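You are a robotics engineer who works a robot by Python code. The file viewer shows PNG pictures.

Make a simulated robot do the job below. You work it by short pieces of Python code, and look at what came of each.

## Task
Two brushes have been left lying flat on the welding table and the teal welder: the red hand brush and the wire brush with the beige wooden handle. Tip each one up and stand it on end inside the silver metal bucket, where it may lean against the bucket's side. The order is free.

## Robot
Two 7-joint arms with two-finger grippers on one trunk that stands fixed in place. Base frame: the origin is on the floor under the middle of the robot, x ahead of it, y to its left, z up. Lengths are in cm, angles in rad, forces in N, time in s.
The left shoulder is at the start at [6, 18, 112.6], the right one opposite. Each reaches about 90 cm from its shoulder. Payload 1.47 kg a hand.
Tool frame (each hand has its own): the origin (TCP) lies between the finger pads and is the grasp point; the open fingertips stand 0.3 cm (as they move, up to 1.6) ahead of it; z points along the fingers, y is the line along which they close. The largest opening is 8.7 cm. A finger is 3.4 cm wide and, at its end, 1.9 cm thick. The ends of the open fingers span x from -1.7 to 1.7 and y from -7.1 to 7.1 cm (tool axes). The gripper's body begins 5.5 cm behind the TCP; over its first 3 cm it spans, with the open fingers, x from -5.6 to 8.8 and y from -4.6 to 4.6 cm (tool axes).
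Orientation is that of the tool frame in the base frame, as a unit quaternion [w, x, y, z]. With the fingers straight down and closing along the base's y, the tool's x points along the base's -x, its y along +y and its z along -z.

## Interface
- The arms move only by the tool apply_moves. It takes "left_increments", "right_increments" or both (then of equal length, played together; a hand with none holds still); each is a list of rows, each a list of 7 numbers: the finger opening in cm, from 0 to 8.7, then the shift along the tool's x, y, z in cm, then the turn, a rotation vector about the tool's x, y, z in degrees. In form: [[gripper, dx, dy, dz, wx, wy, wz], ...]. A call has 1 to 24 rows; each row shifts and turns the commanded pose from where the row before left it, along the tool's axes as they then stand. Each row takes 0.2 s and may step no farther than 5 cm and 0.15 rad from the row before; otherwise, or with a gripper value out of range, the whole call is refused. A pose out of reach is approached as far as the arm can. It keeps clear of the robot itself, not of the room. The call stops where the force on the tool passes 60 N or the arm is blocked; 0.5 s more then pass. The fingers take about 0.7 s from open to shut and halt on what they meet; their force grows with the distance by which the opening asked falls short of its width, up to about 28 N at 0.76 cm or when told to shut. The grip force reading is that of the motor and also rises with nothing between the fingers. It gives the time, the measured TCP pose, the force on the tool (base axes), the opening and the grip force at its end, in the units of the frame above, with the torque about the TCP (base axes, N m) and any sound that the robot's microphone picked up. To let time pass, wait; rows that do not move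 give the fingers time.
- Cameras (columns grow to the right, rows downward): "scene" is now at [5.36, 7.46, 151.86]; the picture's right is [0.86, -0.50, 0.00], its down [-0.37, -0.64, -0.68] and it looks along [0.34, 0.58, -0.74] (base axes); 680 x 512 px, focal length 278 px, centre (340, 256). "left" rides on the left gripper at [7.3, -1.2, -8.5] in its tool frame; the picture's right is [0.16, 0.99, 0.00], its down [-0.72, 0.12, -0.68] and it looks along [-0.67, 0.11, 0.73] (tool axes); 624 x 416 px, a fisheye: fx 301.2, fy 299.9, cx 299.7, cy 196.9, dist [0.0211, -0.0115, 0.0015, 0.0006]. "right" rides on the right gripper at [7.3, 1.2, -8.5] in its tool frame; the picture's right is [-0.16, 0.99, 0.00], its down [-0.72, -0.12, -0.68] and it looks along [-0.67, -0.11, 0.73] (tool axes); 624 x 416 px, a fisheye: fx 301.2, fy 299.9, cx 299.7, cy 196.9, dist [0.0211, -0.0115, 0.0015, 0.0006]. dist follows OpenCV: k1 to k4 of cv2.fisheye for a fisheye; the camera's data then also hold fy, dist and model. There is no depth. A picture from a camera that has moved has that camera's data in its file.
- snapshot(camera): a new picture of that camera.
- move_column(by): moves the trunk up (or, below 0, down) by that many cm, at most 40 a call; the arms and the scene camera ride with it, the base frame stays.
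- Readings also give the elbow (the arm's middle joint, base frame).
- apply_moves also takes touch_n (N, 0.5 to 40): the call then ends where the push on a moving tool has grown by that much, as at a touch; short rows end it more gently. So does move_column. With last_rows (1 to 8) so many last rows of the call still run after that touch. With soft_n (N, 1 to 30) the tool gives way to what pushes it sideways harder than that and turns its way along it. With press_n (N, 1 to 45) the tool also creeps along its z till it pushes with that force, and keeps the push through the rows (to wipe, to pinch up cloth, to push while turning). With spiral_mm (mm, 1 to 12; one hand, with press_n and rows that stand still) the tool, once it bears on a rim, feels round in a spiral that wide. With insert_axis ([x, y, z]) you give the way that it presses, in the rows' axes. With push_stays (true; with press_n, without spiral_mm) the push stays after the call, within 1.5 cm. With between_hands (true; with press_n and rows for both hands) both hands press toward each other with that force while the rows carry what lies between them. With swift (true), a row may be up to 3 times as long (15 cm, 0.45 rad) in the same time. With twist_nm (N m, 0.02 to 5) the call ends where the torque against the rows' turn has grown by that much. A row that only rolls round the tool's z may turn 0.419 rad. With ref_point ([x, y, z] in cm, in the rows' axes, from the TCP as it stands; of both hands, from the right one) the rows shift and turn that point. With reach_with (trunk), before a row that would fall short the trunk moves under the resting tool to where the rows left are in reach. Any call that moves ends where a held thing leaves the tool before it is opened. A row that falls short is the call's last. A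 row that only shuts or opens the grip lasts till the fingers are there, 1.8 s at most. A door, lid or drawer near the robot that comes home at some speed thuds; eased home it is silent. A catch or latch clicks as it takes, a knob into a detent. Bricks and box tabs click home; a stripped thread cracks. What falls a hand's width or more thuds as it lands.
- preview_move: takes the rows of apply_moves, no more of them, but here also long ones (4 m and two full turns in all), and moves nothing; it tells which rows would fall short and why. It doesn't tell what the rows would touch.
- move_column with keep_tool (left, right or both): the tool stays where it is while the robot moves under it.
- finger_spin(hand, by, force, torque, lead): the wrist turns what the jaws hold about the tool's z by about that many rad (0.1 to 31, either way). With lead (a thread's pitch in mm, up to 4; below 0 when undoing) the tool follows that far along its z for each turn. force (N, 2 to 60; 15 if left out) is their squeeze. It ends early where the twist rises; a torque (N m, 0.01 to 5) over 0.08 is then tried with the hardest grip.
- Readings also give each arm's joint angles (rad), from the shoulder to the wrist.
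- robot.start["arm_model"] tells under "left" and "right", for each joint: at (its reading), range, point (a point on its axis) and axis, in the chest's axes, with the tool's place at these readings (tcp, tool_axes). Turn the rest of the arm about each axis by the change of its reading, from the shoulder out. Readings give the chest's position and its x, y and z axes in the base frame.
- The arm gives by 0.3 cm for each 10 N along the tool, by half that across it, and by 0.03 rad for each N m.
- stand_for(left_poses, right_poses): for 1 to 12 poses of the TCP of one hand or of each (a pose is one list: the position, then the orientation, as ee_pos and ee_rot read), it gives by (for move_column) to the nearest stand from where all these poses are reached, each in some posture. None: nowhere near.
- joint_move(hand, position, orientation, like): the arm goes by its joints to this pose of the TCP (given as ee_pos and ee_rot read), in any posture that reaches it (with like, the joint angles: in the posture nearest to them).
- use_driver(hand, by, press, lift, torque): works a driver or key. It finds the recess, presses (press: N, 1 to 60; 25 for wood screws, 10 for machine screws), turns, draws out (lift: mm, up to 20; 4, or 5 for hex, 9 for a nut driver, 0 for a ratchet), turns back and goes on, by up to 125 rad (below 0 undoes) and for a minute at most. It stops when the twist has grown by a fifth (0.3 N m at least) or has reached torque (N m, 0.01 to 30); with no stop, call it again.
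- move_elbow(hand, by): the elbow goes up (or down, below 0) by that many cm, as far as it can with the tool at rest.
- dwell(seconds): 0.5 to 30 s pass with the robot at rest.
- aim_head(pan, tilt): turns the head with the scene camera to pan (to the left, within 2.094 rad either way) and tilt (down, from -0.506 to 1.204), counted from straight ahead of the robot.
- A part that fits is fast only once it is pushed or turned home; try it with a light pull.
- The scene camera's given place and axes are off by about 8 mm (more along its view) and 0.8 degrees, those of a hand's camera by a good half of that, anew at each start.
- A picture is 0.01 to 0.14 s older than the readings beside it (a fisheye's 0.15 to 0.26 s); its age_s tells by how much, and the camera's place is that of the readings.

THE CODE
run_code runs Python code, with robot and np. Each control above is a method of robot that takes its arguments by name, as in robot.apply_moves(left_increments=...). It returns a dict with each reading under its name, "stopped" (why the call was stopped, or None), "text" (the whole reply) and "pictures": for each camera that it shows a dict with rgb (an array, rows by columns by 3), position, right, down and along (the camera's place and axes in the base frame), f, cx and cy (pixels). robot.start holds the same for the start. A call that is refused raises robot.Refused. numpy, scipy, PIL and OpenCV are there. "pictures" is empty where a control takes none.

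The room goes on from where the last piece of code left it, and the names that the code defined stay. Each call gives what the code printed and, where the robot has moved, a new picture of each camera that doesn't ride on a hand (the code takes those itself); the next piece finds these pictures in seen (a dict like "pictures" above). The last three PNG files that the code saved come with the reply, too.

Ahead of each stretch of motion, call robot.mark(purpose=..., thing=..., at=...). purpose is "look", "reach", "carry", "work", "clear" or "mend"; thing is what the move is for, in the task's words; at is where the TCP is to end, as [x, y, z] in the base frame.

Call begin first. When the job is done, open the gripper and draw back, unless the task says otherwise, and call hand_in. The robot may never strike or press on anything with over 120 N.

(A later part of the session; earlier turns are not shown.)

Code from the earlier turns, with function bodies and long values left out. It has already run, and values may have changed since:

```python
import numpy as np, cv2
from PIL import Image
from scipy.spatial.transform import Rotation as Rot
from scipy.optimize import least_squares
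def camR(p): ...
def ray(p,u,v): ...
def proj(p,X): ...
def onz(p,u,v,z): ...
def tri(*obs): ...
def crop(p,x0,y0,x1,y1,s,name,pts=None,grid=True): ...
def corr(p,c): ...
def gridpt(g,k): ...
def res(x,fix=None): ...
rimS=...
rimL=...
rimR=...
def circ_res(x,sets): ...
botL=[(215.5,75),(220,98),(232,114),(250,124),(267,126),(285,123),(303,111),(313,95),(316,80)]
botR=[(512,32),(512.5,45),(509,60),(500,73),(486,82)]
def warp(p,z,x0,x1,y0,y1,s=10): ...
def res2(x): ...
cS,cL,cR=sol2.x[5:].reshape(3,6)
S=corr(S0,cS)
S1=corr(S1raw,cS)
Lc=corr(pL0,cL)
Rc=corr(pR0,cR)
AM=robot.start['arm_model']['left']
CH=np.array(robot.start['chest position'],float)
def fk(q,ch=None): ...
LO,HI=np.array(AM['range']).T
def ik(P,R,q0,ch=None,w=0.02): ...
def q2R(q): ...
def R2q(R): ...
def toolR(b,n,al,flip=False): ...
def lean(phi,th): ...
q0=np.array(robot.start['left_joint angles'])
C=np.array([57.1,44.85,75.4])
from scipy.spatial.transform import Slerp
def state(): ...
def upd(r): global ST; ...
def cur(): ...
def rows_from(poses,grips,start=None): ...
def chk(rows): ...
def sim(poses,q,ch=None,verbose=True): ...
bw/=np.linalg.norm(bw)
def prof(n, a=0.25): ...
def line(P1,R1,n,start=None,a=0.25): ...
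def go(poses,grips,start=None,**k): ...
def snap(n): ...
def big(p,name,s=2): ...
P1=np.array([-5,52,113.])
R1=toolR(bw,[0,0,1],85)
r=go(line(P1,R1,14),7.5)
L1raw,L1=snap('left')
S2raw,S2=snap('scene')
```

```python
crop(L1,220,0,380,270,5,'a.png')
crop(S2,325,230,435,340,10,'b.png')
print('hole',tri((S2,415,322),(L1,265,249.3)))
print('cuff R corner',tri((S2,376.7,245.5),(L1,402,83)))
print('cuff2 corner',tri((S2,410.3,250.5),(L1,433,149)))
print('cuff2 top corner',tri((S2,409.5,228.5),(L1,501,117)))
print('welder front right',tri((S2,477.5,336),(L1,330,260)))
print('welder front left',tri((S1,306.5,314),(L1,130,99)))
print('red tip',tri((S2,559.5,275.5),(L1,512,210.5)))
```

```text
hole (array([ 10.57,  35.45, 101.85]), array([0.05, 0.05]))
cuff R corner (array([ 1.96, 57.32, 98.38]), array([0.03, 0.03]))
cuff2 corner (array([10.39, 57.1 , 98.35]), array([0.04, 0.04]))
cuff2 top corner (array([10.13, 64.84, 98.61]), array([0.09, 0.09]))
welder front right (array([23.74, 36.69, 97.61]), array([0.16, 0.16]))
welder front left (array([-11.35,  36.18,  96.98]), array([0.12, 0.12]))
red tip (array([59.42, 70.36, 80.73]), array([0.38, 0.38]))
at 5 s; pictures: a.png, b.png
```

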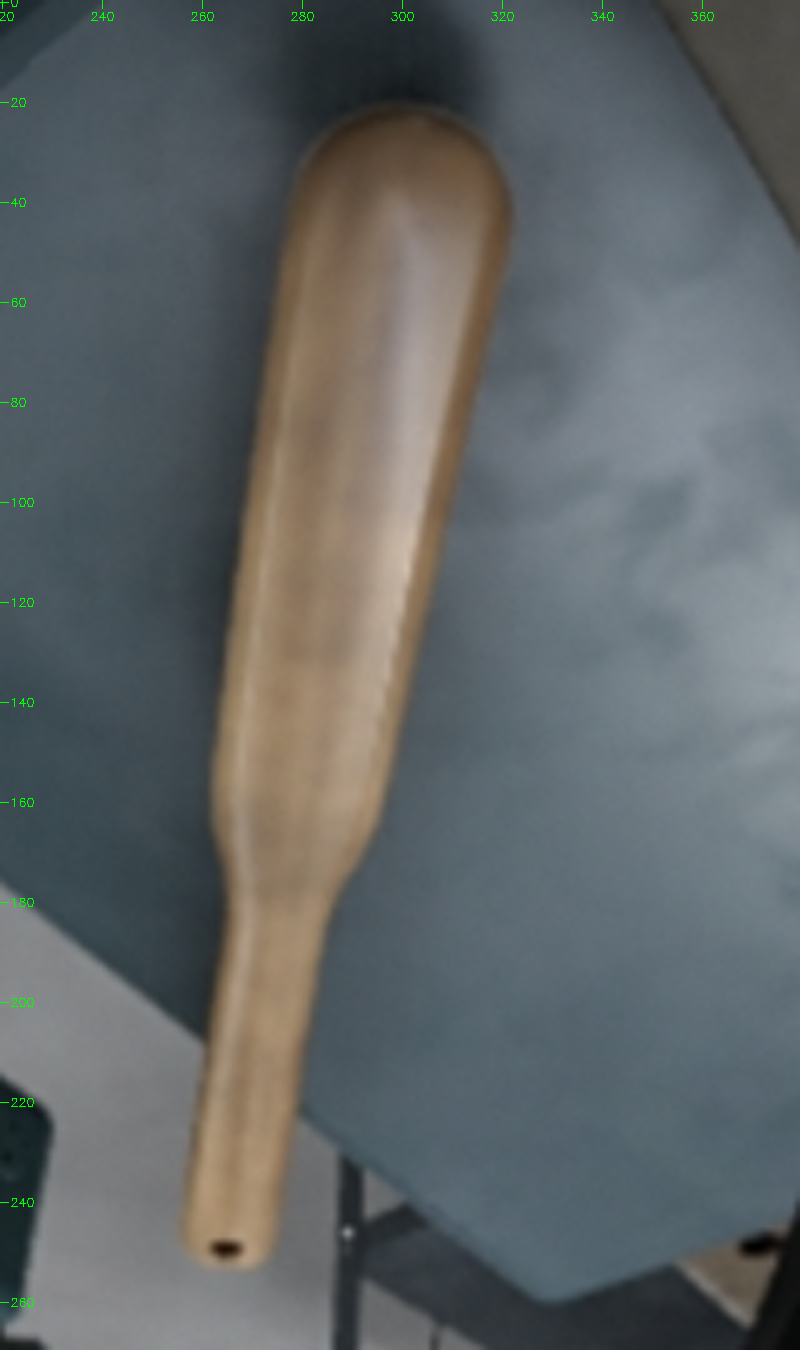

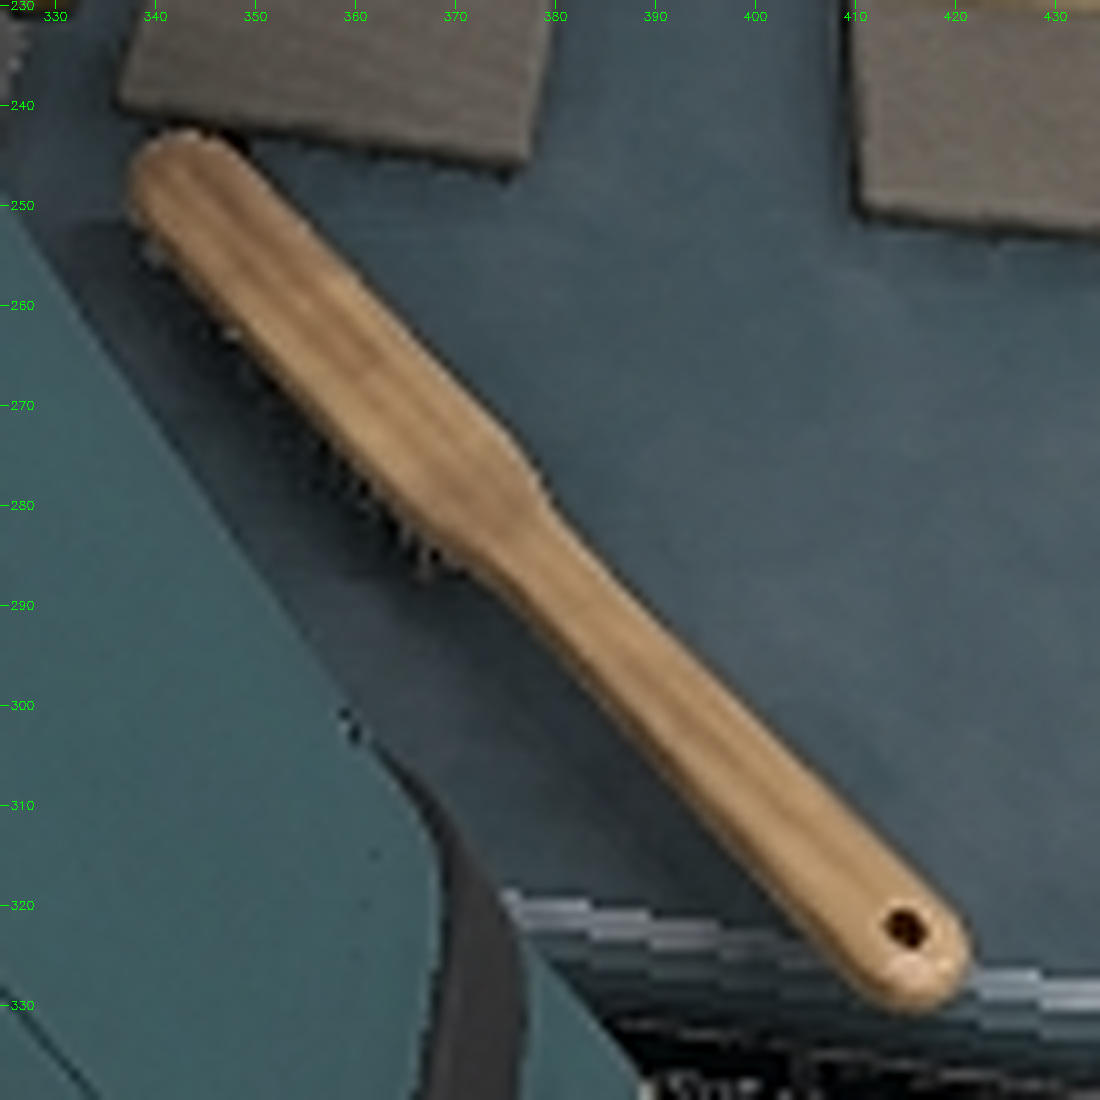

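```python
for z in (100.6,101.1,101.6):
    print('z',z)
    e=[((277.7,43),(322,43)),((268.8,100),(309.7,100)),((262,155),(296.7,158)),((265.3,185),(285,185)),((255.6,243),(275,244))]
    for a,b in e:
        A,B=onz(L1,*a,z),onz(L1,*b,z); print(' L mid',((A+B)/2).round(2),'w',abs(np.cross(bw,A-B)[2]).round(2))
    print(' L tip',onz(L1,302,20,z).round(2),'end',onz(L1,264.5,253.5,z).round(2))
    e=[((339,253),(349,245.5)),((366,281.5),(376,273.5)),((408.5,327),(418.5,319))]
    for a,b in e:
        A,B=onz(S2,*a,z),onz(S2,*b,z); print(' S mid',((A+B)/2).round(2),'w',abs(np.cross(bw,A-B)[2]).round(2))
    print(' S tip',onz(S2,339.3,244,z).round(2),'end',onz(S2,419.5,329,z).round(2))
print('bristle foot',onz(S2,367,287,97.8),onz(S2,340,256,97.8))
```

```text
z 100.6
 L mid [ -6.08  52.82 100.6 ] w 2.95
 L mid [ -2.85  49.44 100.6 ] w 3.06
 L mid [  1.15  45.25 100.6 ] w 3.06
 L mid [  3.71  42.63 100.6 ] w 1.88
 L mid [ 10.95  34.96 100.6 ] w 2.39
 L tip [ -7.32  53.91 100.6 ] end [ 12.69  33.27 100.6 ]
 S mid [ -5.77  52.68 100.6 ] w 3.37
 S mid [  1.4   45.44 100.6 ] w 3.19
 S mid [ 10.6   35.92 100.6 ] w 2.82
 S tip [ -7.17  54.16 100.6 ] end [ 11.72  34.83 100.6 ]
z 101.1
 L mid [ -6.21  52.92 101.1 ] w 2.88
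 L mid [ -3.06  49.63 101.1 ] w 2.99
 L mid [  0.83  45.54 101.1 ] w 2.99
 L mid [  3.34  42.99 101.1 ] w 1.84
 L mid [ 10.39  35.51 101.1 ] w 2.33
 L tip [ -7.42  53.99 101.1 ] end [ 12.09  33.86 101.1 ]
 S mid [ -5.7   52.23 101.1 ] w 3.34
 S mid [  1.39  45.07 101.1 ] w 3.16
 S mid [ 10.5   35.64 101.1 ] w 2.79
 S tip [ -7.1  53.7 101.1] end [ 11.61  34.56 101.1 ]
z 101.6
 L mid [ -6.34  53.03 101.6 ] w 2.81
 L mid [ -3.28  49.81 101.6 ] w 2.91
 L mid [  0.52  45.84 101.6 ] w 2.91
 L mid [  2.96  43.35 101.6 ] w 1.79
 L mid [  9.84  36.05 101.6 ] w 2.27
 L tip [ -7.52  54.07 101.6 ] end [ 11.5   34.45 101.6 ]
 S mid [ -5.64  51.79 101.6 ] w 3.3
 S mid [  1.37  44.7  101.6 ] w 3.12
 S mid [ 10.39  35.37 101.6 ] w 2.76
 S tip [ -7.02  53.24 101.6 ] end [ 11.49  34.3  101.6 ]
bristle foot [ 0.80145343 44.69436393 97.8       ] [-6.74668851 52.7519818  97.8       ]
at 5 s; pictures: none, as the robot has not moved
```

```python
p,R=cur(); print('cam from pose',p+R@np.array([7.3,-1.2,-8.5]),'cam now',L1raw['position'])
Wtip=np.array([-7.3,53.9,101.1]); Wend=np.array([11.65,34.3,101.1]); bw=(Wend-Wtip)/np.linalg.norm(Wend-Wtip)
Pg=Wtip+bw*4.2+[0,0,0.1]; Rg=toolR(bw,[0,0,1],60)
sl=Slerp([0,1],Rot.from_matrix([R,Rg])); s=prof(8,0.3)
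poses=[]
for t in s:
    u=min(1,t/0.8); P=p+(Pg-p)*np.array([u,u,t]); poses.append((P,sl(u).as_matrix()))
robot.mark(purpose="reach",thing="wire brush",at=Pg.tolist())
print(Pg)
r=go(poses,[7.0]*2+[6.3]*6)
L2raw,L2=snap('left'); S3raw,S3=snap('scene')
big(L2,'a.png'); crop(S3,280,190,450,350,6,'b.png')
```

```text
cam from pose [-11.79153087  56.94655845 120.64111752] cam now [-11.57  56.86 120.61]
[ -4.38064174  50.88050544 101.2       ]
rows (8, np.float64(1.88), np.float64(0.086))
stopped None
clock: 6.7
left_ee_pos: [-4.27, 50.86, 101.32]
left_ee_rot: [0.237, 0.377, 0.89, -0.101]
left_wrist_force: [-0.3, -0.1, -0.2]
left_ft_torque: [0.0, -0.04, 0.01]
left_gripper_width: 6.41
left_grip_force: 3.6
left_joint angles: [0.005, -0.723, -1.574, 2.021, -0.4, 1.192, -2.265]
left_elbow: [-18.23, 30.56, 136.98]
left joints allow a turn about the tool's z of: [1.222, -5.934]
trunk travel left (down, up): [-12.5, 10.5]
chest position: [3.05, -0.06, 112.57]
at 7 s; pictures: scene, a.png, b.png
```

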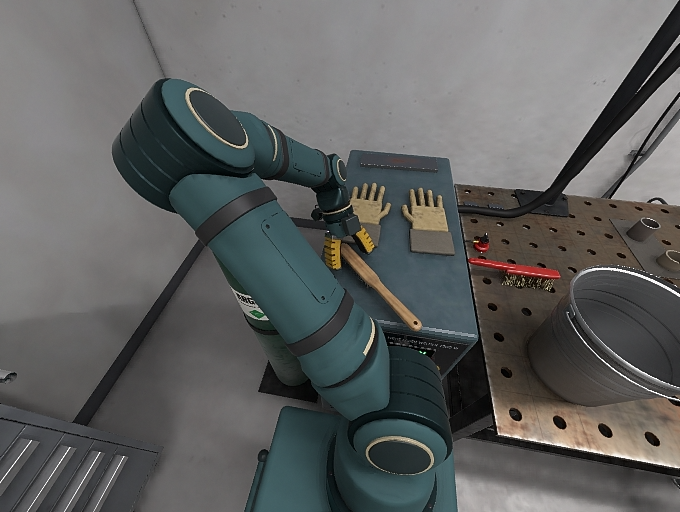

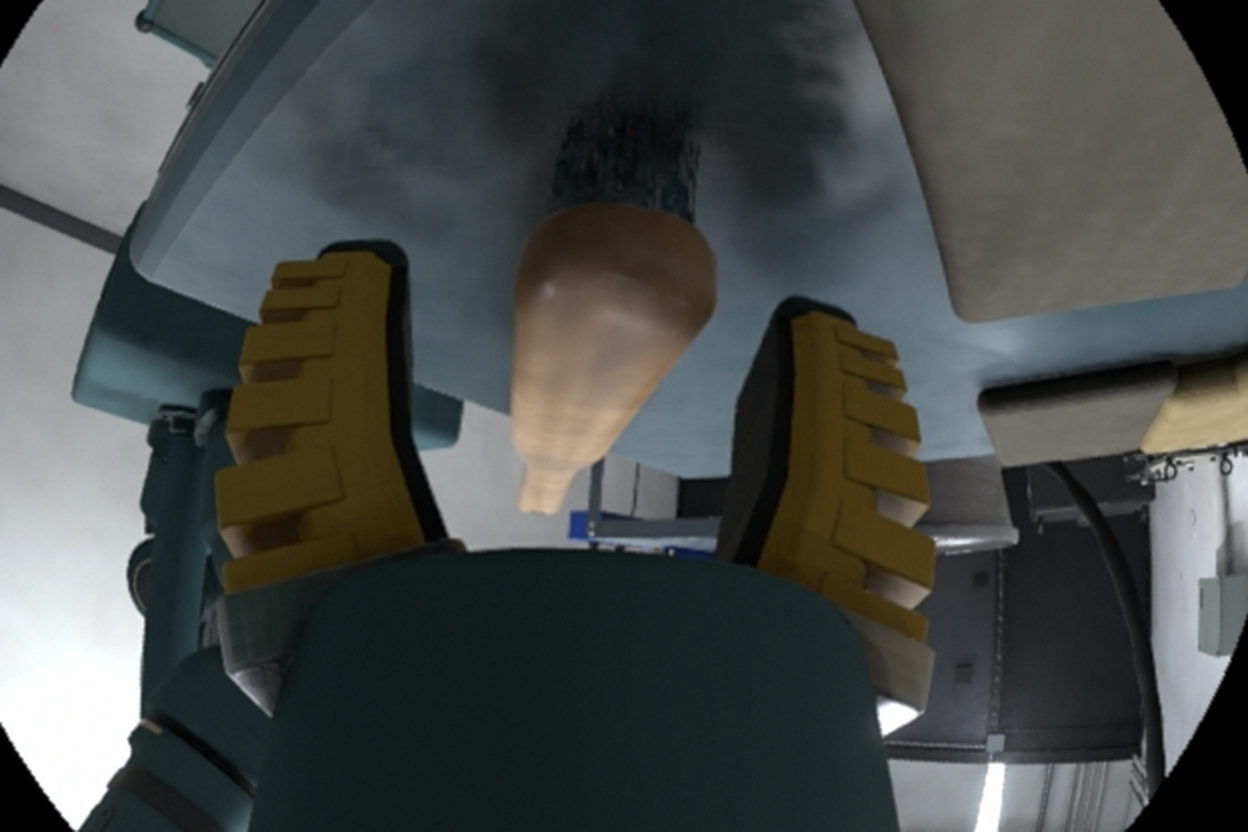

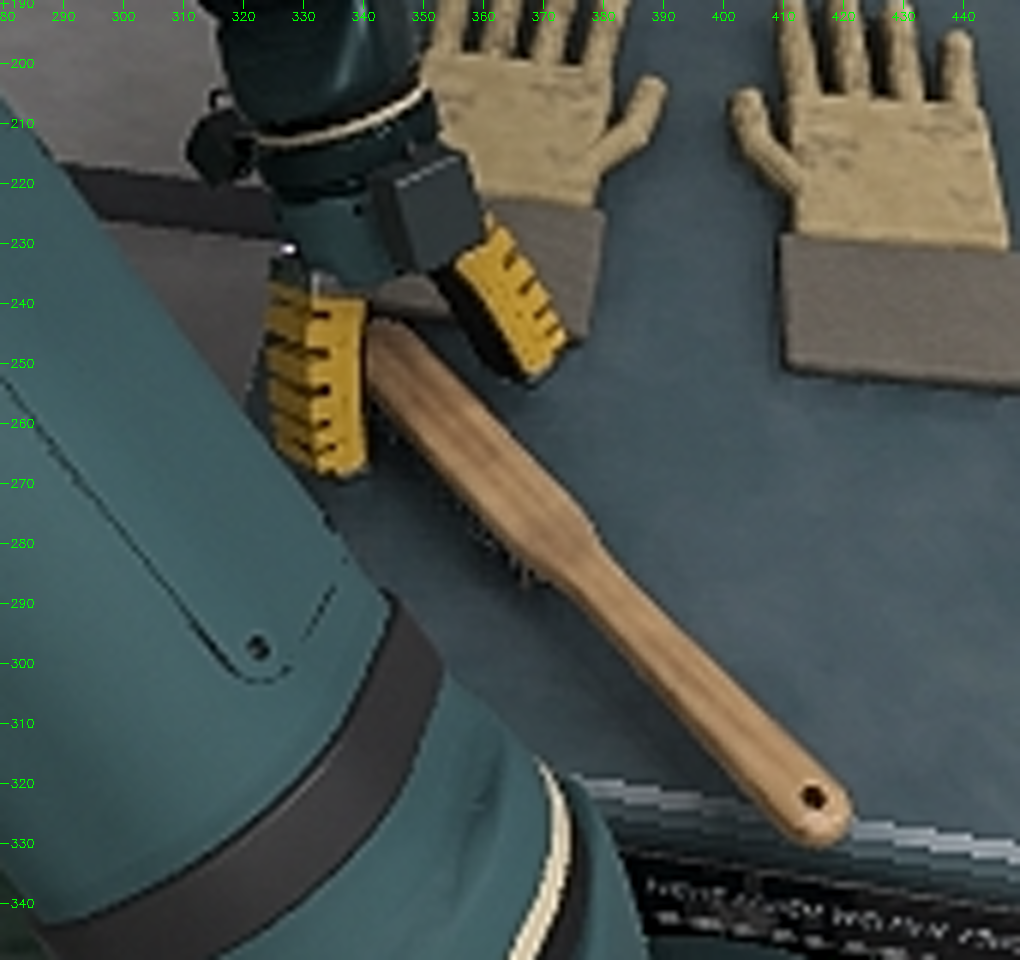

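```python
print(tri((L1,299.8,43),(L2,308,140)))
print('hole',tri((L1,265,249.3),(L2,269,255.5),(S2,415,322)))
print('cuff',tri((L1,402,83),(L2,481,160),(S2,376.7,245.5)))
hz=tri((L1,299.8,43),(L2,308,140))[0][2]
p,R=cur()
dz=float(np.clip(hz-0.15-p[2],-0.7,0)); print(dz)
Pg2=p+[0,0,dz]
robot.mark(purpose="reach",thing="wire brush",at=Pg2.tolist())
r=go([(Pg2,R)]*3,[4.5,0,0])
L3raw,L3=snap('left'); big(L3,'a.png')
```

```text
(array([ -6.07,  52.91, 100.81]), array([0.08, 0.08]))
hole (array([ 10.62,  35.5 , 101.86]), array([0.13, 0.15, 0.03]))
cuff (array([ 1.92, 57.26, 98.7 ]), array([0.12, 0.22, 0.2 ]))
-0.6599999999999966
rows (3, np.float64(0.66), np.float64(0.0))
stopped None
clock: 7.7
left_ee_pos: [-4.11, 50.96, 100.87]
left_ee_rot: [0.237, 0.377, 0.889, -0.102]
left_wrist_force: [0.8, 0.4, 6.5]
left_mean force: [-0.91, 0.44, 4.45]
left_ft_torque: [-0.07, -0.01, -0.01]
left_gripper_width: 2.32
left_grip_force: 30.3
left_joint angles: [-0.012, -0.716, -1.599, 2.023, -0.393, 1.178, -2.276]
left_elbow: [-17.63, 31.07, 136.88]
left joints allow a turn about the tool's z of: [1.222, -5.934]
trunk travel left (down, up): [-12.5, 10.5]
chest position: [3.03, -0.09, 112.6]
at 8 s; pictures: scene, a.png
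```

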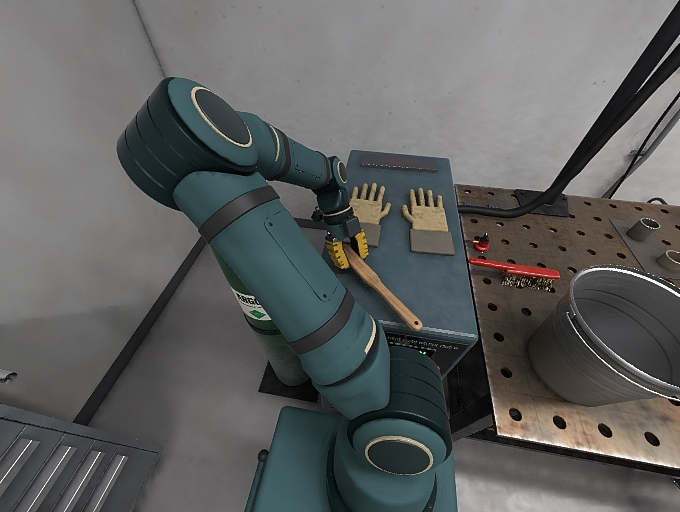

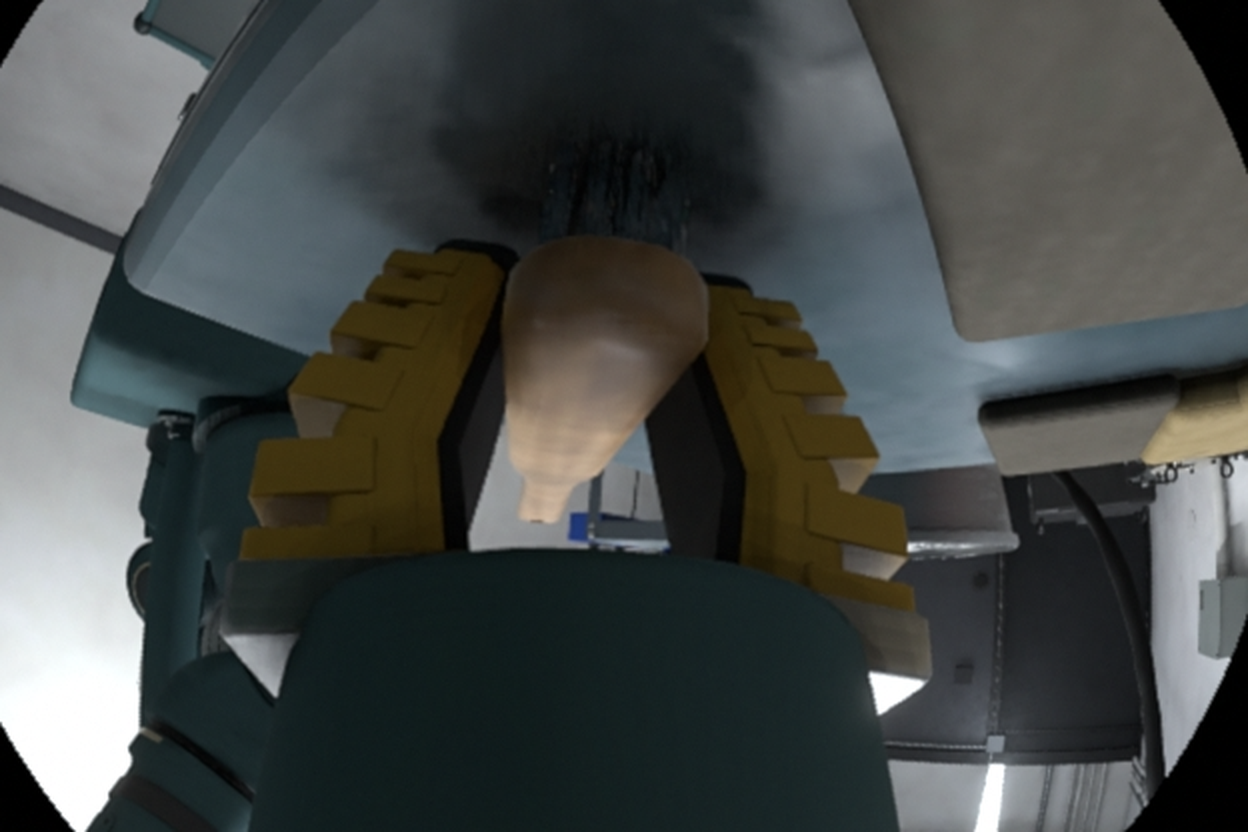

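```python
from scipy.interpolate import PchipInterpolator, CubicSpline
p,R=cur(); Z=np.array([0,0,1.])
def BR(az,pitch):
    a,t=np.radians(az),np.radians(pitch); h=np.array([np.cos(a),np.sin(a),0])
    b=h*np.cos(t)-Z*np.sin(t); n=h*np.sin(t)+Z*np.cos(t)
    return np.array([b,np.cross(n,b),n]).T
az0=np.degrees(np.arctan2(bw[1],bw[0])); B0=BR(az0,0)
Wend=np.array([11.75,34.2,101.0])
T_R=B0.T@R; T_p=B0.T@(p-Wend); print(az0,T_p)
def pose_from(foot,az,pitch):
    B=BR(az,pitch); return np.array(foot)+B@T_p,B@T_R
def path(keys,n,a=0.2,sub=400):
    K=np.array(keys,float); 
    ps=[pose_from(k[:3],k[3],k[4]) for k in K]
    d=np.r_[0,np.cumsum([max(np.linalg.norm(ps[i+1][0]-ps[i][0]),np.linalg.norm(K[i+1,:3]-K[i,:3])) for i in range(len(K)-1)])]
    f=PchipInterpolator(d/d[-1],K); u=np.linspace(0,1,sub); kk=f(u); pp=[pose_from(k[:3],k[3],k[4]) for k in kk]
    c=np.r_[0,np.cumsum([max(np.linalg.norm(pp[i+1][0]-pp[i][0])/5,np.linalg.norm(Rot.from_matrix(pp[i][1].T@pp[i+1][1]).as_rotvec())/0.15) for i in range(sub-1)])]
    kk=f(np.interp(prof(n,a)*c[-1],c,u))
    return [pose_from(k[:3],k[3],k[4]) for k in kk],kk
C=np.array([57.1,44.85,75.4])
for azE in (10,-15,-40):
    hE=np.array([np.cos(np.radians(azE)),np.sin(np.radians(azE)),0])
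    F=lambda r,z: list((C-hE*r)[:2])+[z]
    keys=[list(Wend)+[az0,0],[12.8,34.3,106,az0,1],[27,37,107,az0+(azE-az0)*0.35,17],[43,42.5,105.5,az0+(azE-az0)*0.75,40],F(4,99)+[azE,56],F(2.5,90)+[azE,69]]
    poses,kk=path(keys,24); rows=rows_from(poses,[0]*24); print(azE,chk(rows))
    sim(poses[1::2],np.array(ST['left_joint angles']))
    print(robot.preview_move(left_increments=rows)['text'])
```

```text
-45.96598516088309 [-23.07327398   0.24744303  -0.13      ]
10 (24, np.float64(3.16), np.float64(0.095))
[ -4.   51.  103.1] [ 0.04 -0.69 -1.53  2.01 -0.36  1.22 -2.28] 0.0 elbow [-17.  30. 138.] wrist [-11.  58. 120.]
[ -1.9  50.9 107.3] [ 0.17 -0.64 -1.35  2.03 -0.31  1.25 -2.22] 0.0 elbow [-15.  28. 140.] wrist [ -8.  57. 124.]
[  2.2  49.2 110.5] [ 0.39 -0.62 -1.04  2.16 -0.29  1.15 -1.97] 0.0 elbow [-13.  24. 143.] wrist [ -3.  53. 128.]
[  6.7  47.3 113.3] [ 0.55 -0.62 -0.72  2.25 -0.31  1.1  -1.65] 0.0 elbow [-11.  21. 145.] wrist [  3.  49. 132.]
[ 12.   45.9 116. ] [ 0.64 -0.58 -0.42  2.26 -0.33  1.11 -1.29] 0.0 elbow [ -9.  21. 146.] wrist [ 10.  47. 135.]
[ 17.8  45.  118.2] [ 0.67 -0.47 -0.17  2.19 -0.35  1.19 -0.95] 0.0 elbow [ -5.  22. 147.] wrist [ 18.  45. 137.]
[ 23.9  44.2 119.9] [ 0.67 -0.32  0.02  2.06 -0.38  1.32 -0.64] 0.0 elbow [ -0.  26. 148.] wrist [ 27.  44. 139.]
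[ 30.   43.1 120.5] [ 0.62 -0.14  0.13  1.91 -0.4   1.46 -0.36] 0.0 elbow [  5.  29. 147.] wrist [ 35.  43. 139.]
[ 36.2  42.1 119.6] [ 0.55  0.07  0.17  1.73 -0.41  1.58 -0.14] 0.0 elbow [ 12.  33. 146.] wrist [ 43.  43. 138.]
[ 41.9  42.4 117. ] [ 0.49  0.31  0.16  1.51 -0.42  1.74 -0.04] 0.0 elbow [ 19.  35. 142.] wrist [ 51.  44. 134.]
[ 45.1  43.  113.4] [ 0.47  0.5   0.15  1.35 -0.45  1.83 -0.03] 0.0 elbow [ 25.  37. 138.] wrist [ 56.  45. 129.]
[ 46.3  43.2 111.5] [ 0.47  0.58  0.14  1.28 -0.46  1.87 -0.04] 0.0 elbow [ 27.  37. 136.] wrist [ 58.  45. 126.]
every row is in reach
-15 (24, np.float64(3.03), np.float64(0.084))
[ -4.  51. 103.] [ 0.04 -0.69 -1.53  2.01 -0.36  1.22 -2.28] 0.0 elbow [-17.  30. 138.] wrist [-11.  58. 120.]
[ -2.   51.1 107.1] [ 0.14 -0.64 -1.37  2.02 -0.31  1.26 -2.23] 0.0 elbow [-15.  29. 140.] wrist [ -8.  57. 124.]
[  3.1  50.6 110.3] [ 0.3  -0.58 -1.09  2.11 -0.29  1.17 -2.02] 0.0 elbow [-13.  26. 143.] wrist [ -2.  55. 128.]
[  8.3  50.  113.2] [ 0.41 -0.55 -0.81  2.15 -0.31  1.13 -1.75] 0.0 elbow [-10.  25. 144.] wrist [  5.  53. 132.]
[ 13.8  49.7 115.9] [ 0.45 -0.48 -0.57  2.14 -0.36  1.14 -1.47] 0.0 elbow [ -7.  25. 146.] wrist [ 12.  51. 135.]
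[ 19.4  49.6 118.1] [ 0.46 -0.38 -0.38  2.06 -0.42  1.2  -1.2 ] 0.0 elbow [ -4.  27. 147.] wrist [ 20.  50. 137.]
[ 25.2  49.6 119.9] [ 0.43 -0.23 -0.25  1.94 -0.47  1.31 -0.96] 0.0 elbow [  1.  29. 147.] wrist [ 28.  49. 139.]
[ 31.2  49.6 120.5] [ 0.38 -0.06 -0.18  1.78 -0.51  1.43 -0.78] 0.0 elbow [  7.  32. 147.] wrist [ 36.  48. 139.]
[ 37.2  49.7 119.5] [ 0.33  0.14 -0.17  1.6  -0.53  1.53 -0.66] 0.0 elbow [ 14.  33. 145.] wrist [ 44.  48. 137.]
[ 42.5  49.2 116.8] [ 0.29  0.36 -0.17  1.42 -0.57  1.65 -0.59] 0.0 elbow [ 21.  34. 142.] wrist [ 52.  47. 134.]
[ 45.5  48.4 113.3] [ 0.27  0.51 -0.18  1.33 -0.59  1.71 -0.55] 0.0 elbow [ 26.  34. 139.] wrist [ 56.  45. 129.]
[ 46.6  47.9 111.5] [ 0.26  0.58 -0.18  1.29 -0.6   1.73 -0.53] 0.0 elbow [ 28.  34. 137.] wrist [ 58.  45. 126.]
every row is in reach
-40 (24, np.float64(3.2), np.float64(0.092))
[ -3.9  51.  103.2] [ 0.04 -0.69 -1.53  2.01 -0.36  1.22 -2.28] 0.0 elbow [-17.  30. 138.] wrist [-11.  58. 120.]
[ -1.7  51.2 107.2] [ 0.14 -0.63 -1.37  2.02 -0.31  1.26 -2.23] 0.0 elbow [-15.  29. 140.] wrist [ -8.  58. 124.]
[  4.   51.8 110.2] [ 0.22 -0.55 -1.14  2.06 -0.29  1.19 -2.07] 0.0 elbow [-12.  28. 143.] wrist [ -1.  57. 128.]
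[  9.7  52.4 112.9] [ 0.26 -0.48 -0.93  2.07 -0.3   1.16 -1.88] 0.0 elbow [ -9.  28. 144.] wrist [  6.  56. 132.]
[ 15.5  53.  115.5] [ 0.27 -0.4  -0.74  2.02 -0.35  1.16 -1.68] 0.0 elbow [ -6.  29. 145.] wrist [ 14.  55. 135.]
[ 21.5  53.6 117.8] [ 0.25 -0.28 -0.6   1.93 -0.41  1.2  -1.49] 0.0 elbow [ -1.  31. 146.] wrist [ 21.  54. 137.]
[ 27.6  54.2 119.7] [ 0.2  -0.14 -0.52  1.8  -0.48  1.27 -1.33] 0.0 elbow [  4.  32. 146.] wrist [ 29.  53. 139.]
[ 33.8  55.1 120.6] [ 0.16  0.04 -0.48  1.63 -0.51  1.34 -1.24] 0.0 elbow [ 10.  33. 146.] wrist [ 37.  52. 139.]
[ 40.   56.2 119.7] [ 0.16  0.24 -0.48  1.44 -0.52  1.4  -1.21] 0.0 elbow [ 18.  33. 144.] wrist [ 45.  52. 138.]
[ 45.5  55.3 117. ] [ 0.12  0.44 -0.49  1.31 -0.58  1.46 -1.11] 0.0 elbow [ 24.  32. 141.] wrist [ 53.  49. 134.]
[ 48.   53.2 113.3] [ 0.08  0.56 -0.5   1.31 -0.63  1.47 -1.01] 0.0 elbow [ 28.  31. 139.] wrist [ 57.  46. 129.]
[ 48.9  52.  111.5] [ 0.06  0.61 -0.5   1.31 -0.65  1.47 -0.97] 0.0 elbow [ 30.  30. 138.] wrist [ 58.  44. 126.]
every row is in reach
at 8 s; pictures: scene
```

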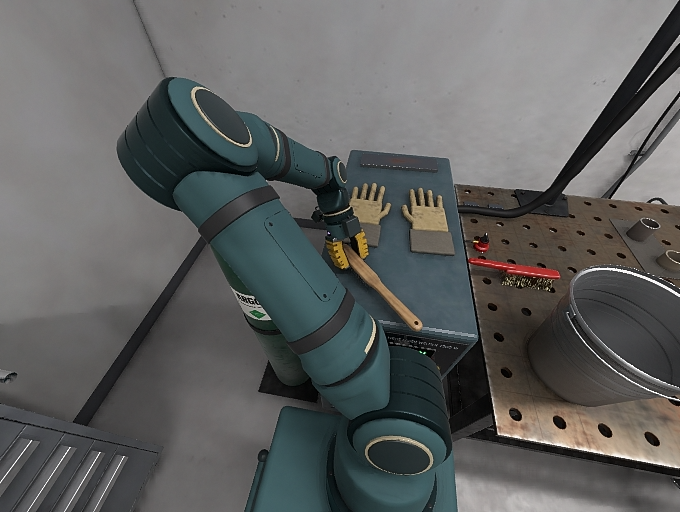

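```python
azE=0; hE=np.array([1.,0,0]); F=lambda r,z: list((C-hE*r)[:2])+[z]
kA=[36,41,107,-20,28]
keys=[list(Wend)+[az0,0],[12.8,34.3,106,az0,1],[25,37.3,107.5,-33,15],kA]
poses,kk=path(keys,13)
robot.mark(purpose="carry",thing="wire brush",at=pose_from(F(3.3,75.5),0,76)[0].round(1).tolist())
r=go(poses,0)
L4raw,L4=snap('left'); S4raw,S4=snap('scene'); big(L4,'a.png')
def pred_foot():
    p,R=cur(); B=R@T_R.T; return p-B@T_p,B
f,B=pred_foot(); print(f)
crop(S4,380,130,680,400,4,'b.png',pts=proj(S4,[f,f-27.2*B[:,0]]))
```

```text
rows (13, np.float64(2.6), np.float64(0.078))
stopped None
clock: 11.0
left_ee_pos: [17.0, 48.03, 117.23]
left_ee_rot: [0.016, 0.173, 0.985, -0.003]
left_wrist_force: [-0.6, -0.1, -1.3]
left_ft_torque: [0.03, 0.08, -0.01]
left_gripper_width: 2.29
left_grip_force: 29.8
left_joint angles: [0.656, -0.436, -0.29, 2.147, -0.325, 1.136, -1.192]
left_elbow: [-3.98, 23.74, 147.11]
left joints allow a turn about the tool's z of: [2.793, -5.061]
trunk travel left (down, up): [-12.5, 10.5]
chest position: [3.07, -0.05, 112.6]
[ 36.11989327  40.84729762 106.49256232]
at 11 s; pictures: scene, a.png, b.png
```

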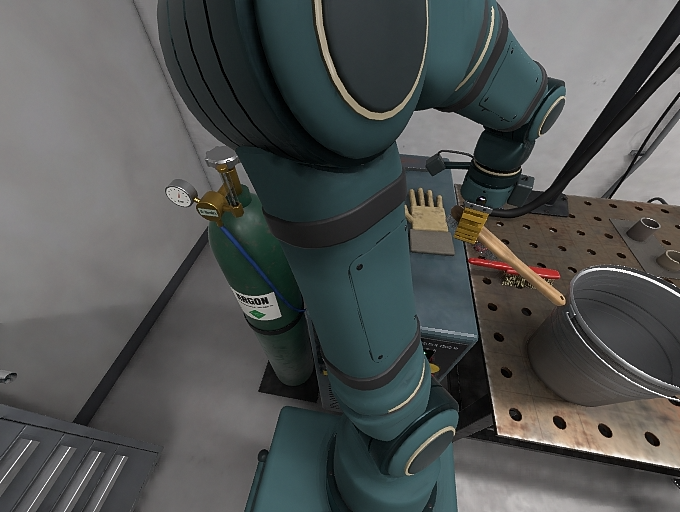

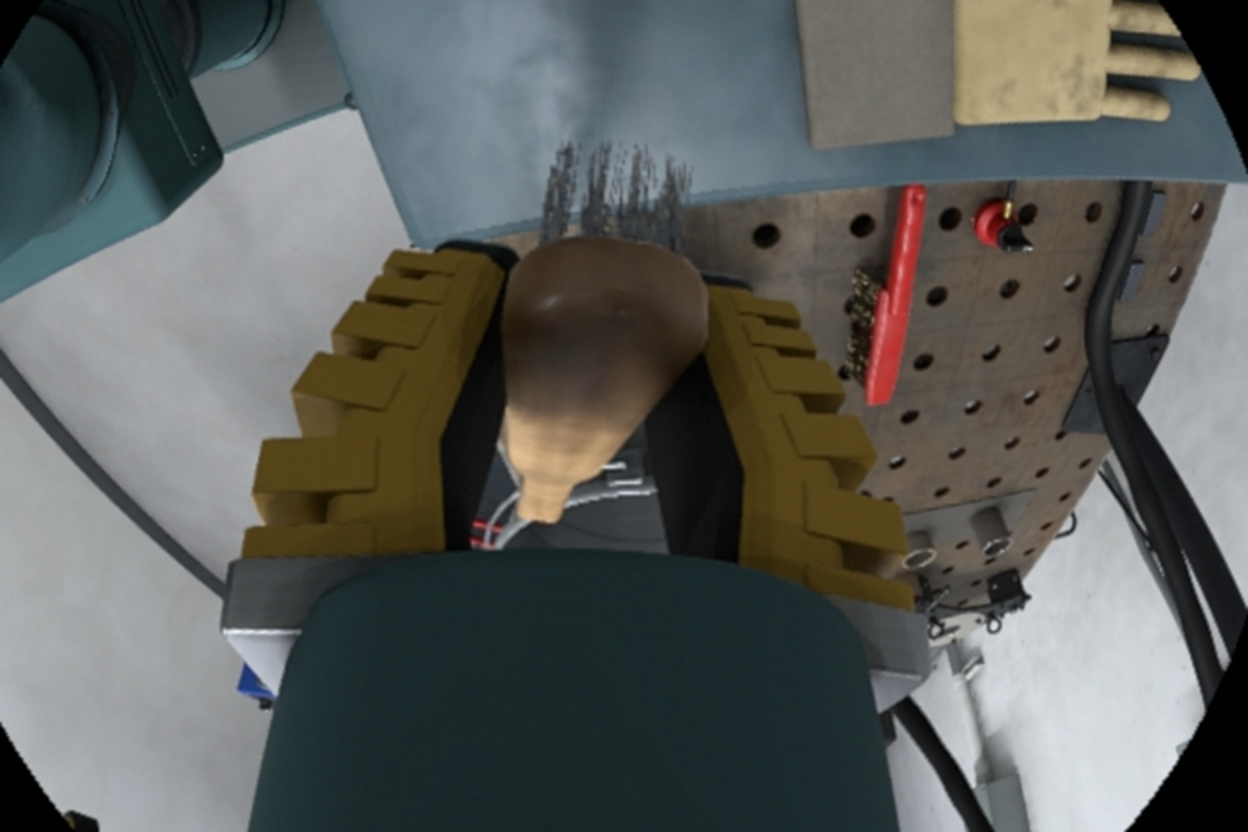

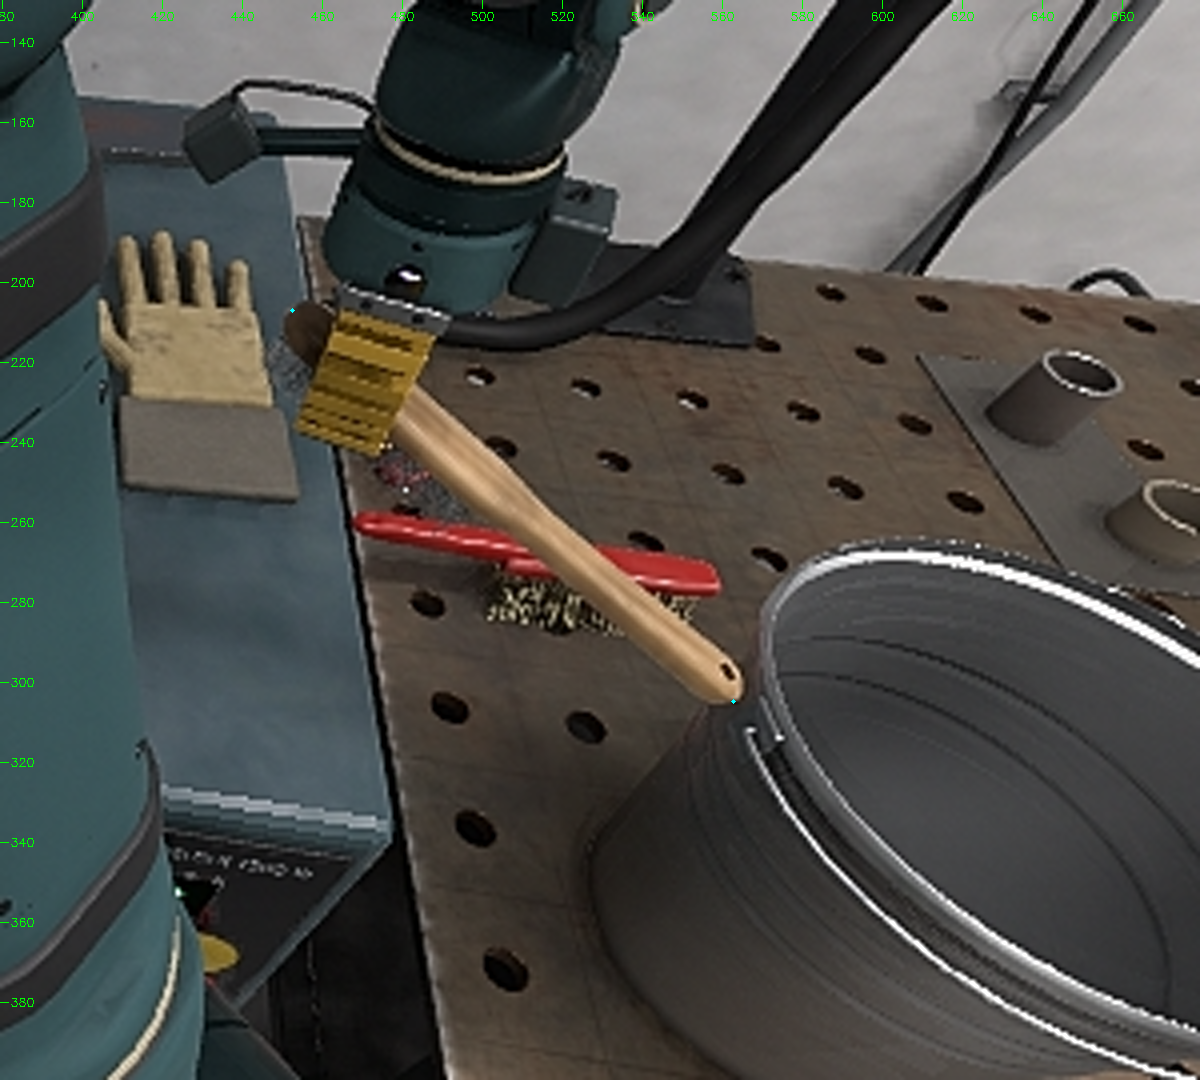

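```python
s=least_squares(circ_res,[57,45,99,13],args=([(S,rimS),(Lc,rimL),(Rc,rimR)],)); print('rim',s.x); RIM=s.x
s=least_squares(circ_res,[57,45,76,9],args=([(Lc,botL),(Rc,botR)],)); print('bottom',s.x)
C=np.array([RIM[0],RIM[1],75.3])
def clear_bucket(X):
    # distance to the wall (a cone segment in r,z)
    X=np.atleast_2d(X); rz=np.c_[np.hypot(X[:,0]-C[0],X[:,1]-C[1]),X[:,2]]
    a=np.array([10.2,75.3]);b=np.array([12.9,100.1]); t=np.clip((rz-a)@(b-a)/((b-a)@(b-a)),0,1)
    return np.linalg.norm(rz-(a+t[:,None]*(b-a)),axis=1).min()
Wpts=np.array([[-s,y,n] for s in np.arange(0,27.3,1) for y in(-1.5,1.5) for n in ((-0.7,0.7) if (s<14.5 or s>26.3) else (-3.3,0.7))])
def grip_pts(w):
    f=[[x,sy*y,z] for x in(-1.7,1.7) for sy in(-1,1) for y in(w/2,w/2+2.2) for z in(1.5,0,-2,-4,-5.5)]
    b=[[x,y,z] for x in(-5.6,0,4) for y in(-4.6,0,4.6) for z in(-5.5,-8.5,-12)]+[[x,y,z] for x in(6,9.5) for y in(-3,1) for z in(-5.5,-11)]
    return np.array(f+b)
keys=[kA,[45,43.3,105.5,-9,42],F(4,99)+[-2,56],F(2.5,90)+[0,69],F(3.0,82)+[0,75.5],F(3.3,77.3)+[0,77.3]]
poses,kk=path(keys,16)
for (P,R),k in zip(poses,kk):
    print(k.round(1),clear_bucket(k[:3]+Wpts@BR(k[3],k[4]).T).round(1),clear_bucket(P+grip_pts(3)@R.T).round(1))
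pv=robot.preview_move(left_increments=rows_from(poses,[0]*16))['text']; print(pv)
if 'every row' in pv:
    r=go(poses,0)
    L5raw,L5=snap('left'); R5raw,R5=snap('right'); big(L5,'a.png')
    f,B=pred_foot(); print(f)
    crop(R5,390,0,624,200,5,'b.png',pts=proj(R5,[f,f-27.2*B[:,0]]))
```

```text
rim [57.1220986  44.87553485 99.74856606 13.40162978]
bottom [57.22518029 44.93544941 75.47126103 10.20219261]
[ 36.8  41.2 107.  -18.9  29.2] 9.7 29.2
[ 38.5  41.7 106.9 -16.7  31.7] 8.4 28.3
[ 40.9  42.3 106.5 -13.7  35.4] 6.8 26.7
[ 43.3  42.9 106.  -10.8  39.3] 5.4 25.1
[ 45.7  43.5 105.3  -8.3  43.2] 4.7 23.5
[ 48.2  44.  104.1  -6.2  46.6] 4.6 21.5
[ 50.5  44.5 102.4  -4.3  49.9] 5.4 19.5
[ 52.4  44.8 100.3  -2.7  53.6] 5.9 17.3
[53.6 44.9 97.5 -1.4 58.6] 5.8 15.0
[54.3 44.9 94.2 -0.5 63.7] 5.6 12.6
[54.6 44.9 90.8 -0.  68.1] 3.8 9.9
[54.5 44.9 87.3  0.  71.7] 2.4 7.2
[54.2 44.9 83.7  0.  74.5] 1.9 4.7
[54.  44.9 80.5  0.  76.2] 1.5 3.2
[53.9 44.9 78.3  0.  77. ] 1.2 1.7
[53.8 44.9 77.3  0.  77.3] 1.0 1.4
every row is in reach
rows (16, np.float64(3.32), np.float64(0.09))
stopped None
clock: 14.5
left_ee_pos: [48.59, 45.14, 99.92]
left_ee_rot: [-0.404, -0.003, 0.915, -0.001]
left_wrist_force: [-0.1, -0.7, -1.2]
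left_ft_torque: [0.02, -0.01, -0.01]
left_gripper_width: 2.29
left_grip_force: 30.1
left_joint angles: [0.48, 0.874, 0.108, 1.14, -0.614, 1.852, -0.162]
left_elbow: [32.95, 37.68, 127.13]
left joints allow a turn about the tool's z of: [2.967, -4.189]
trunk travel left (down, up): [-12.5, 10.5]
chest position: [2.94, 0.07, 112.63]
[53.68598906 44.95199743 77.41556376]
at 15 s; pictures: scene, a.png, b.png
```

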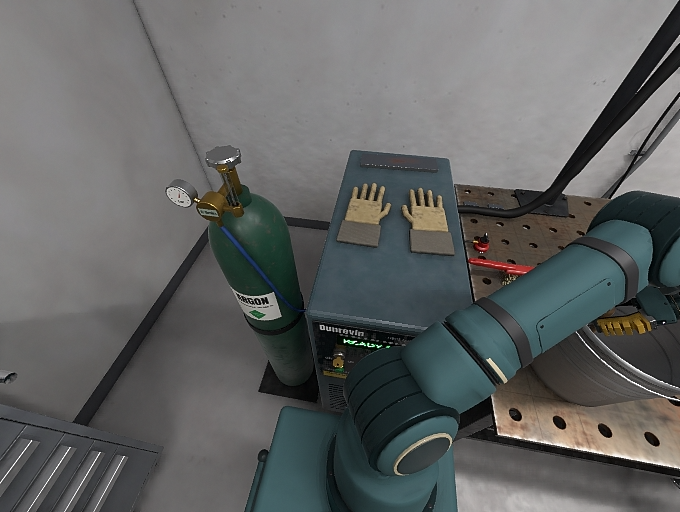

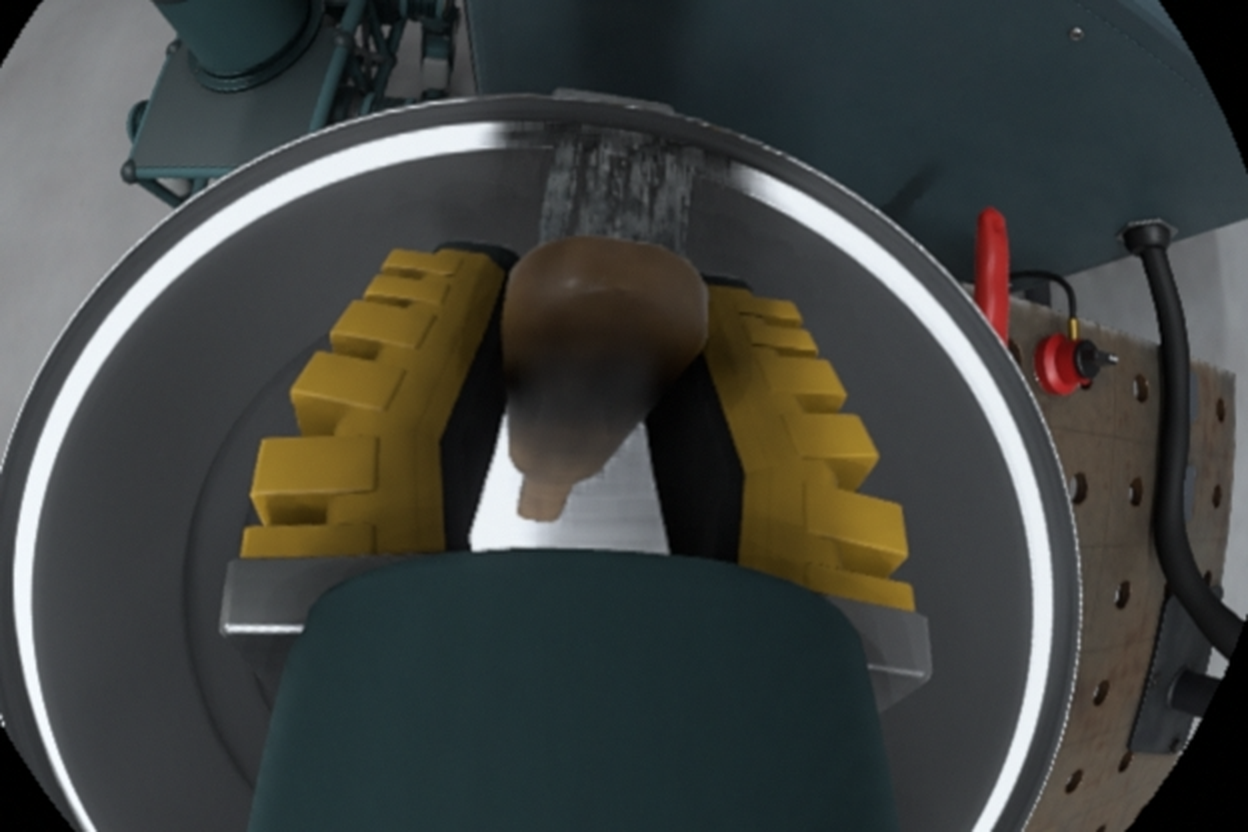

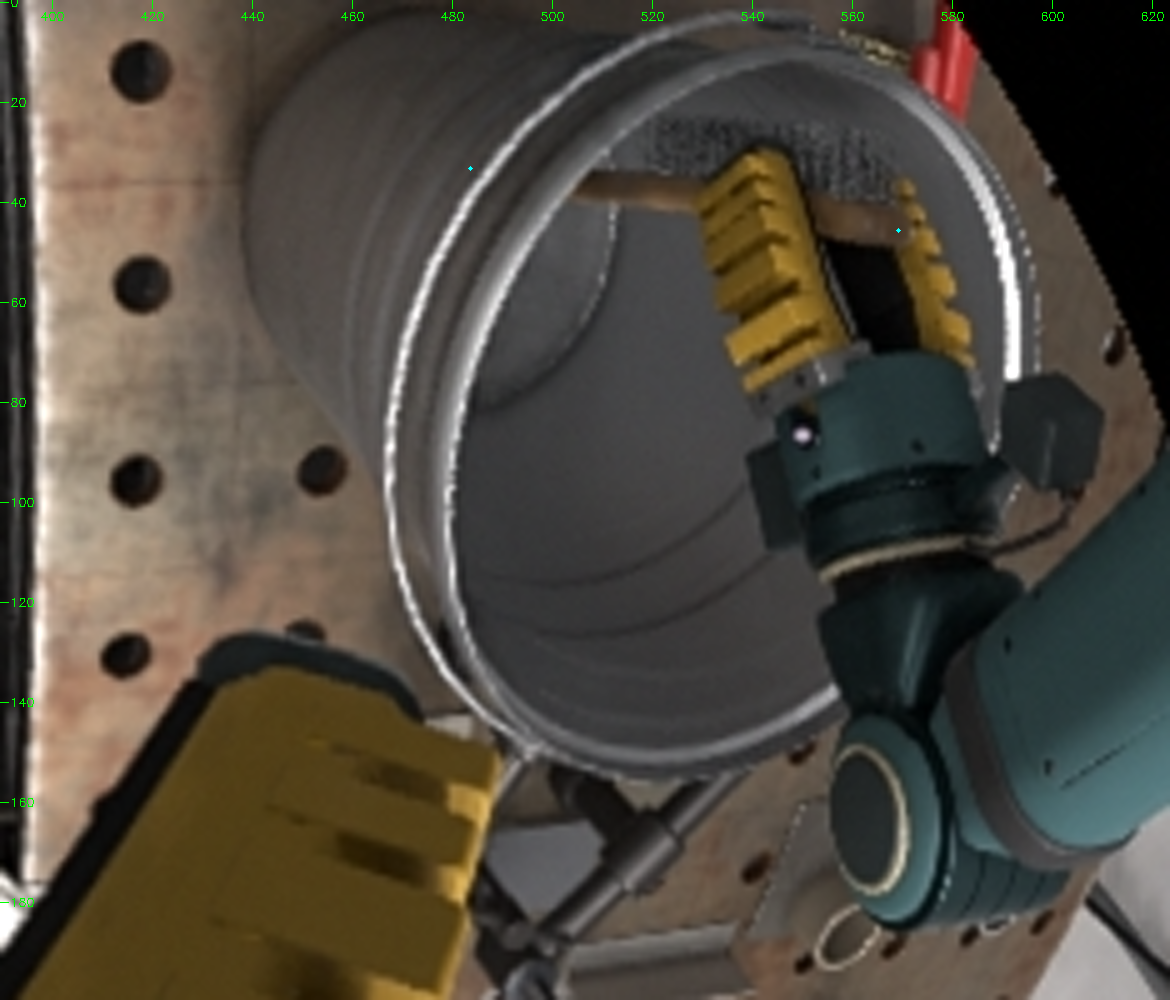

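```python
p,R=cur()
r=go([(p+np.array([0,0,-d]),R) for d in (0.5,1.0,1.4,1.7,2.0,2.2,2.4,2.6,2.8,3.0)],0,touch_n=2.5)
f,B=pred_foot(); print(f)
L6raw,L6=snap('left'); big(L6,'a.png')
```

```text
rows (10, np.float64(0.5), np.float64(0.0))
stopped stopped in row 10 (left hand): the force on the tool changed by as much as was asked; the commanded pose now lies on the row's line, as far along as the tool got
clock: 17.2
left_ee_pos: [48.38, 45.13, 97.23]
left_ee_rot: [-0.403, -0.004, 0.915, -0.001]
left_wrist_force: [-0.8, 0.3, 0.1]
left_ft_torque: [0.03, 0.0, -0.01]
left_gripper_width: 2.29
left_grip_force: 29.9
left_joint angles: [0.508, 0.915, 0.136, 1.145, -0.637, 1.817, -0.141]
left_elbow: [33.52, 38.53, 125.74]
left joints allow a turn about the tool's z of: [2.967, -4.189]
trunk travel left (down, up): [-12.5, 10.5]
chest position: [2.92, 0.07, 112.58]
stopped in row 10 (left hand): the force on the tool changed by as much as was asked; the commanded pose now lies on the row's line, as far along as the tool got
[53.51743574 44.96968473 74.73477488]
at 17 s; pictures: scene, a.png
```

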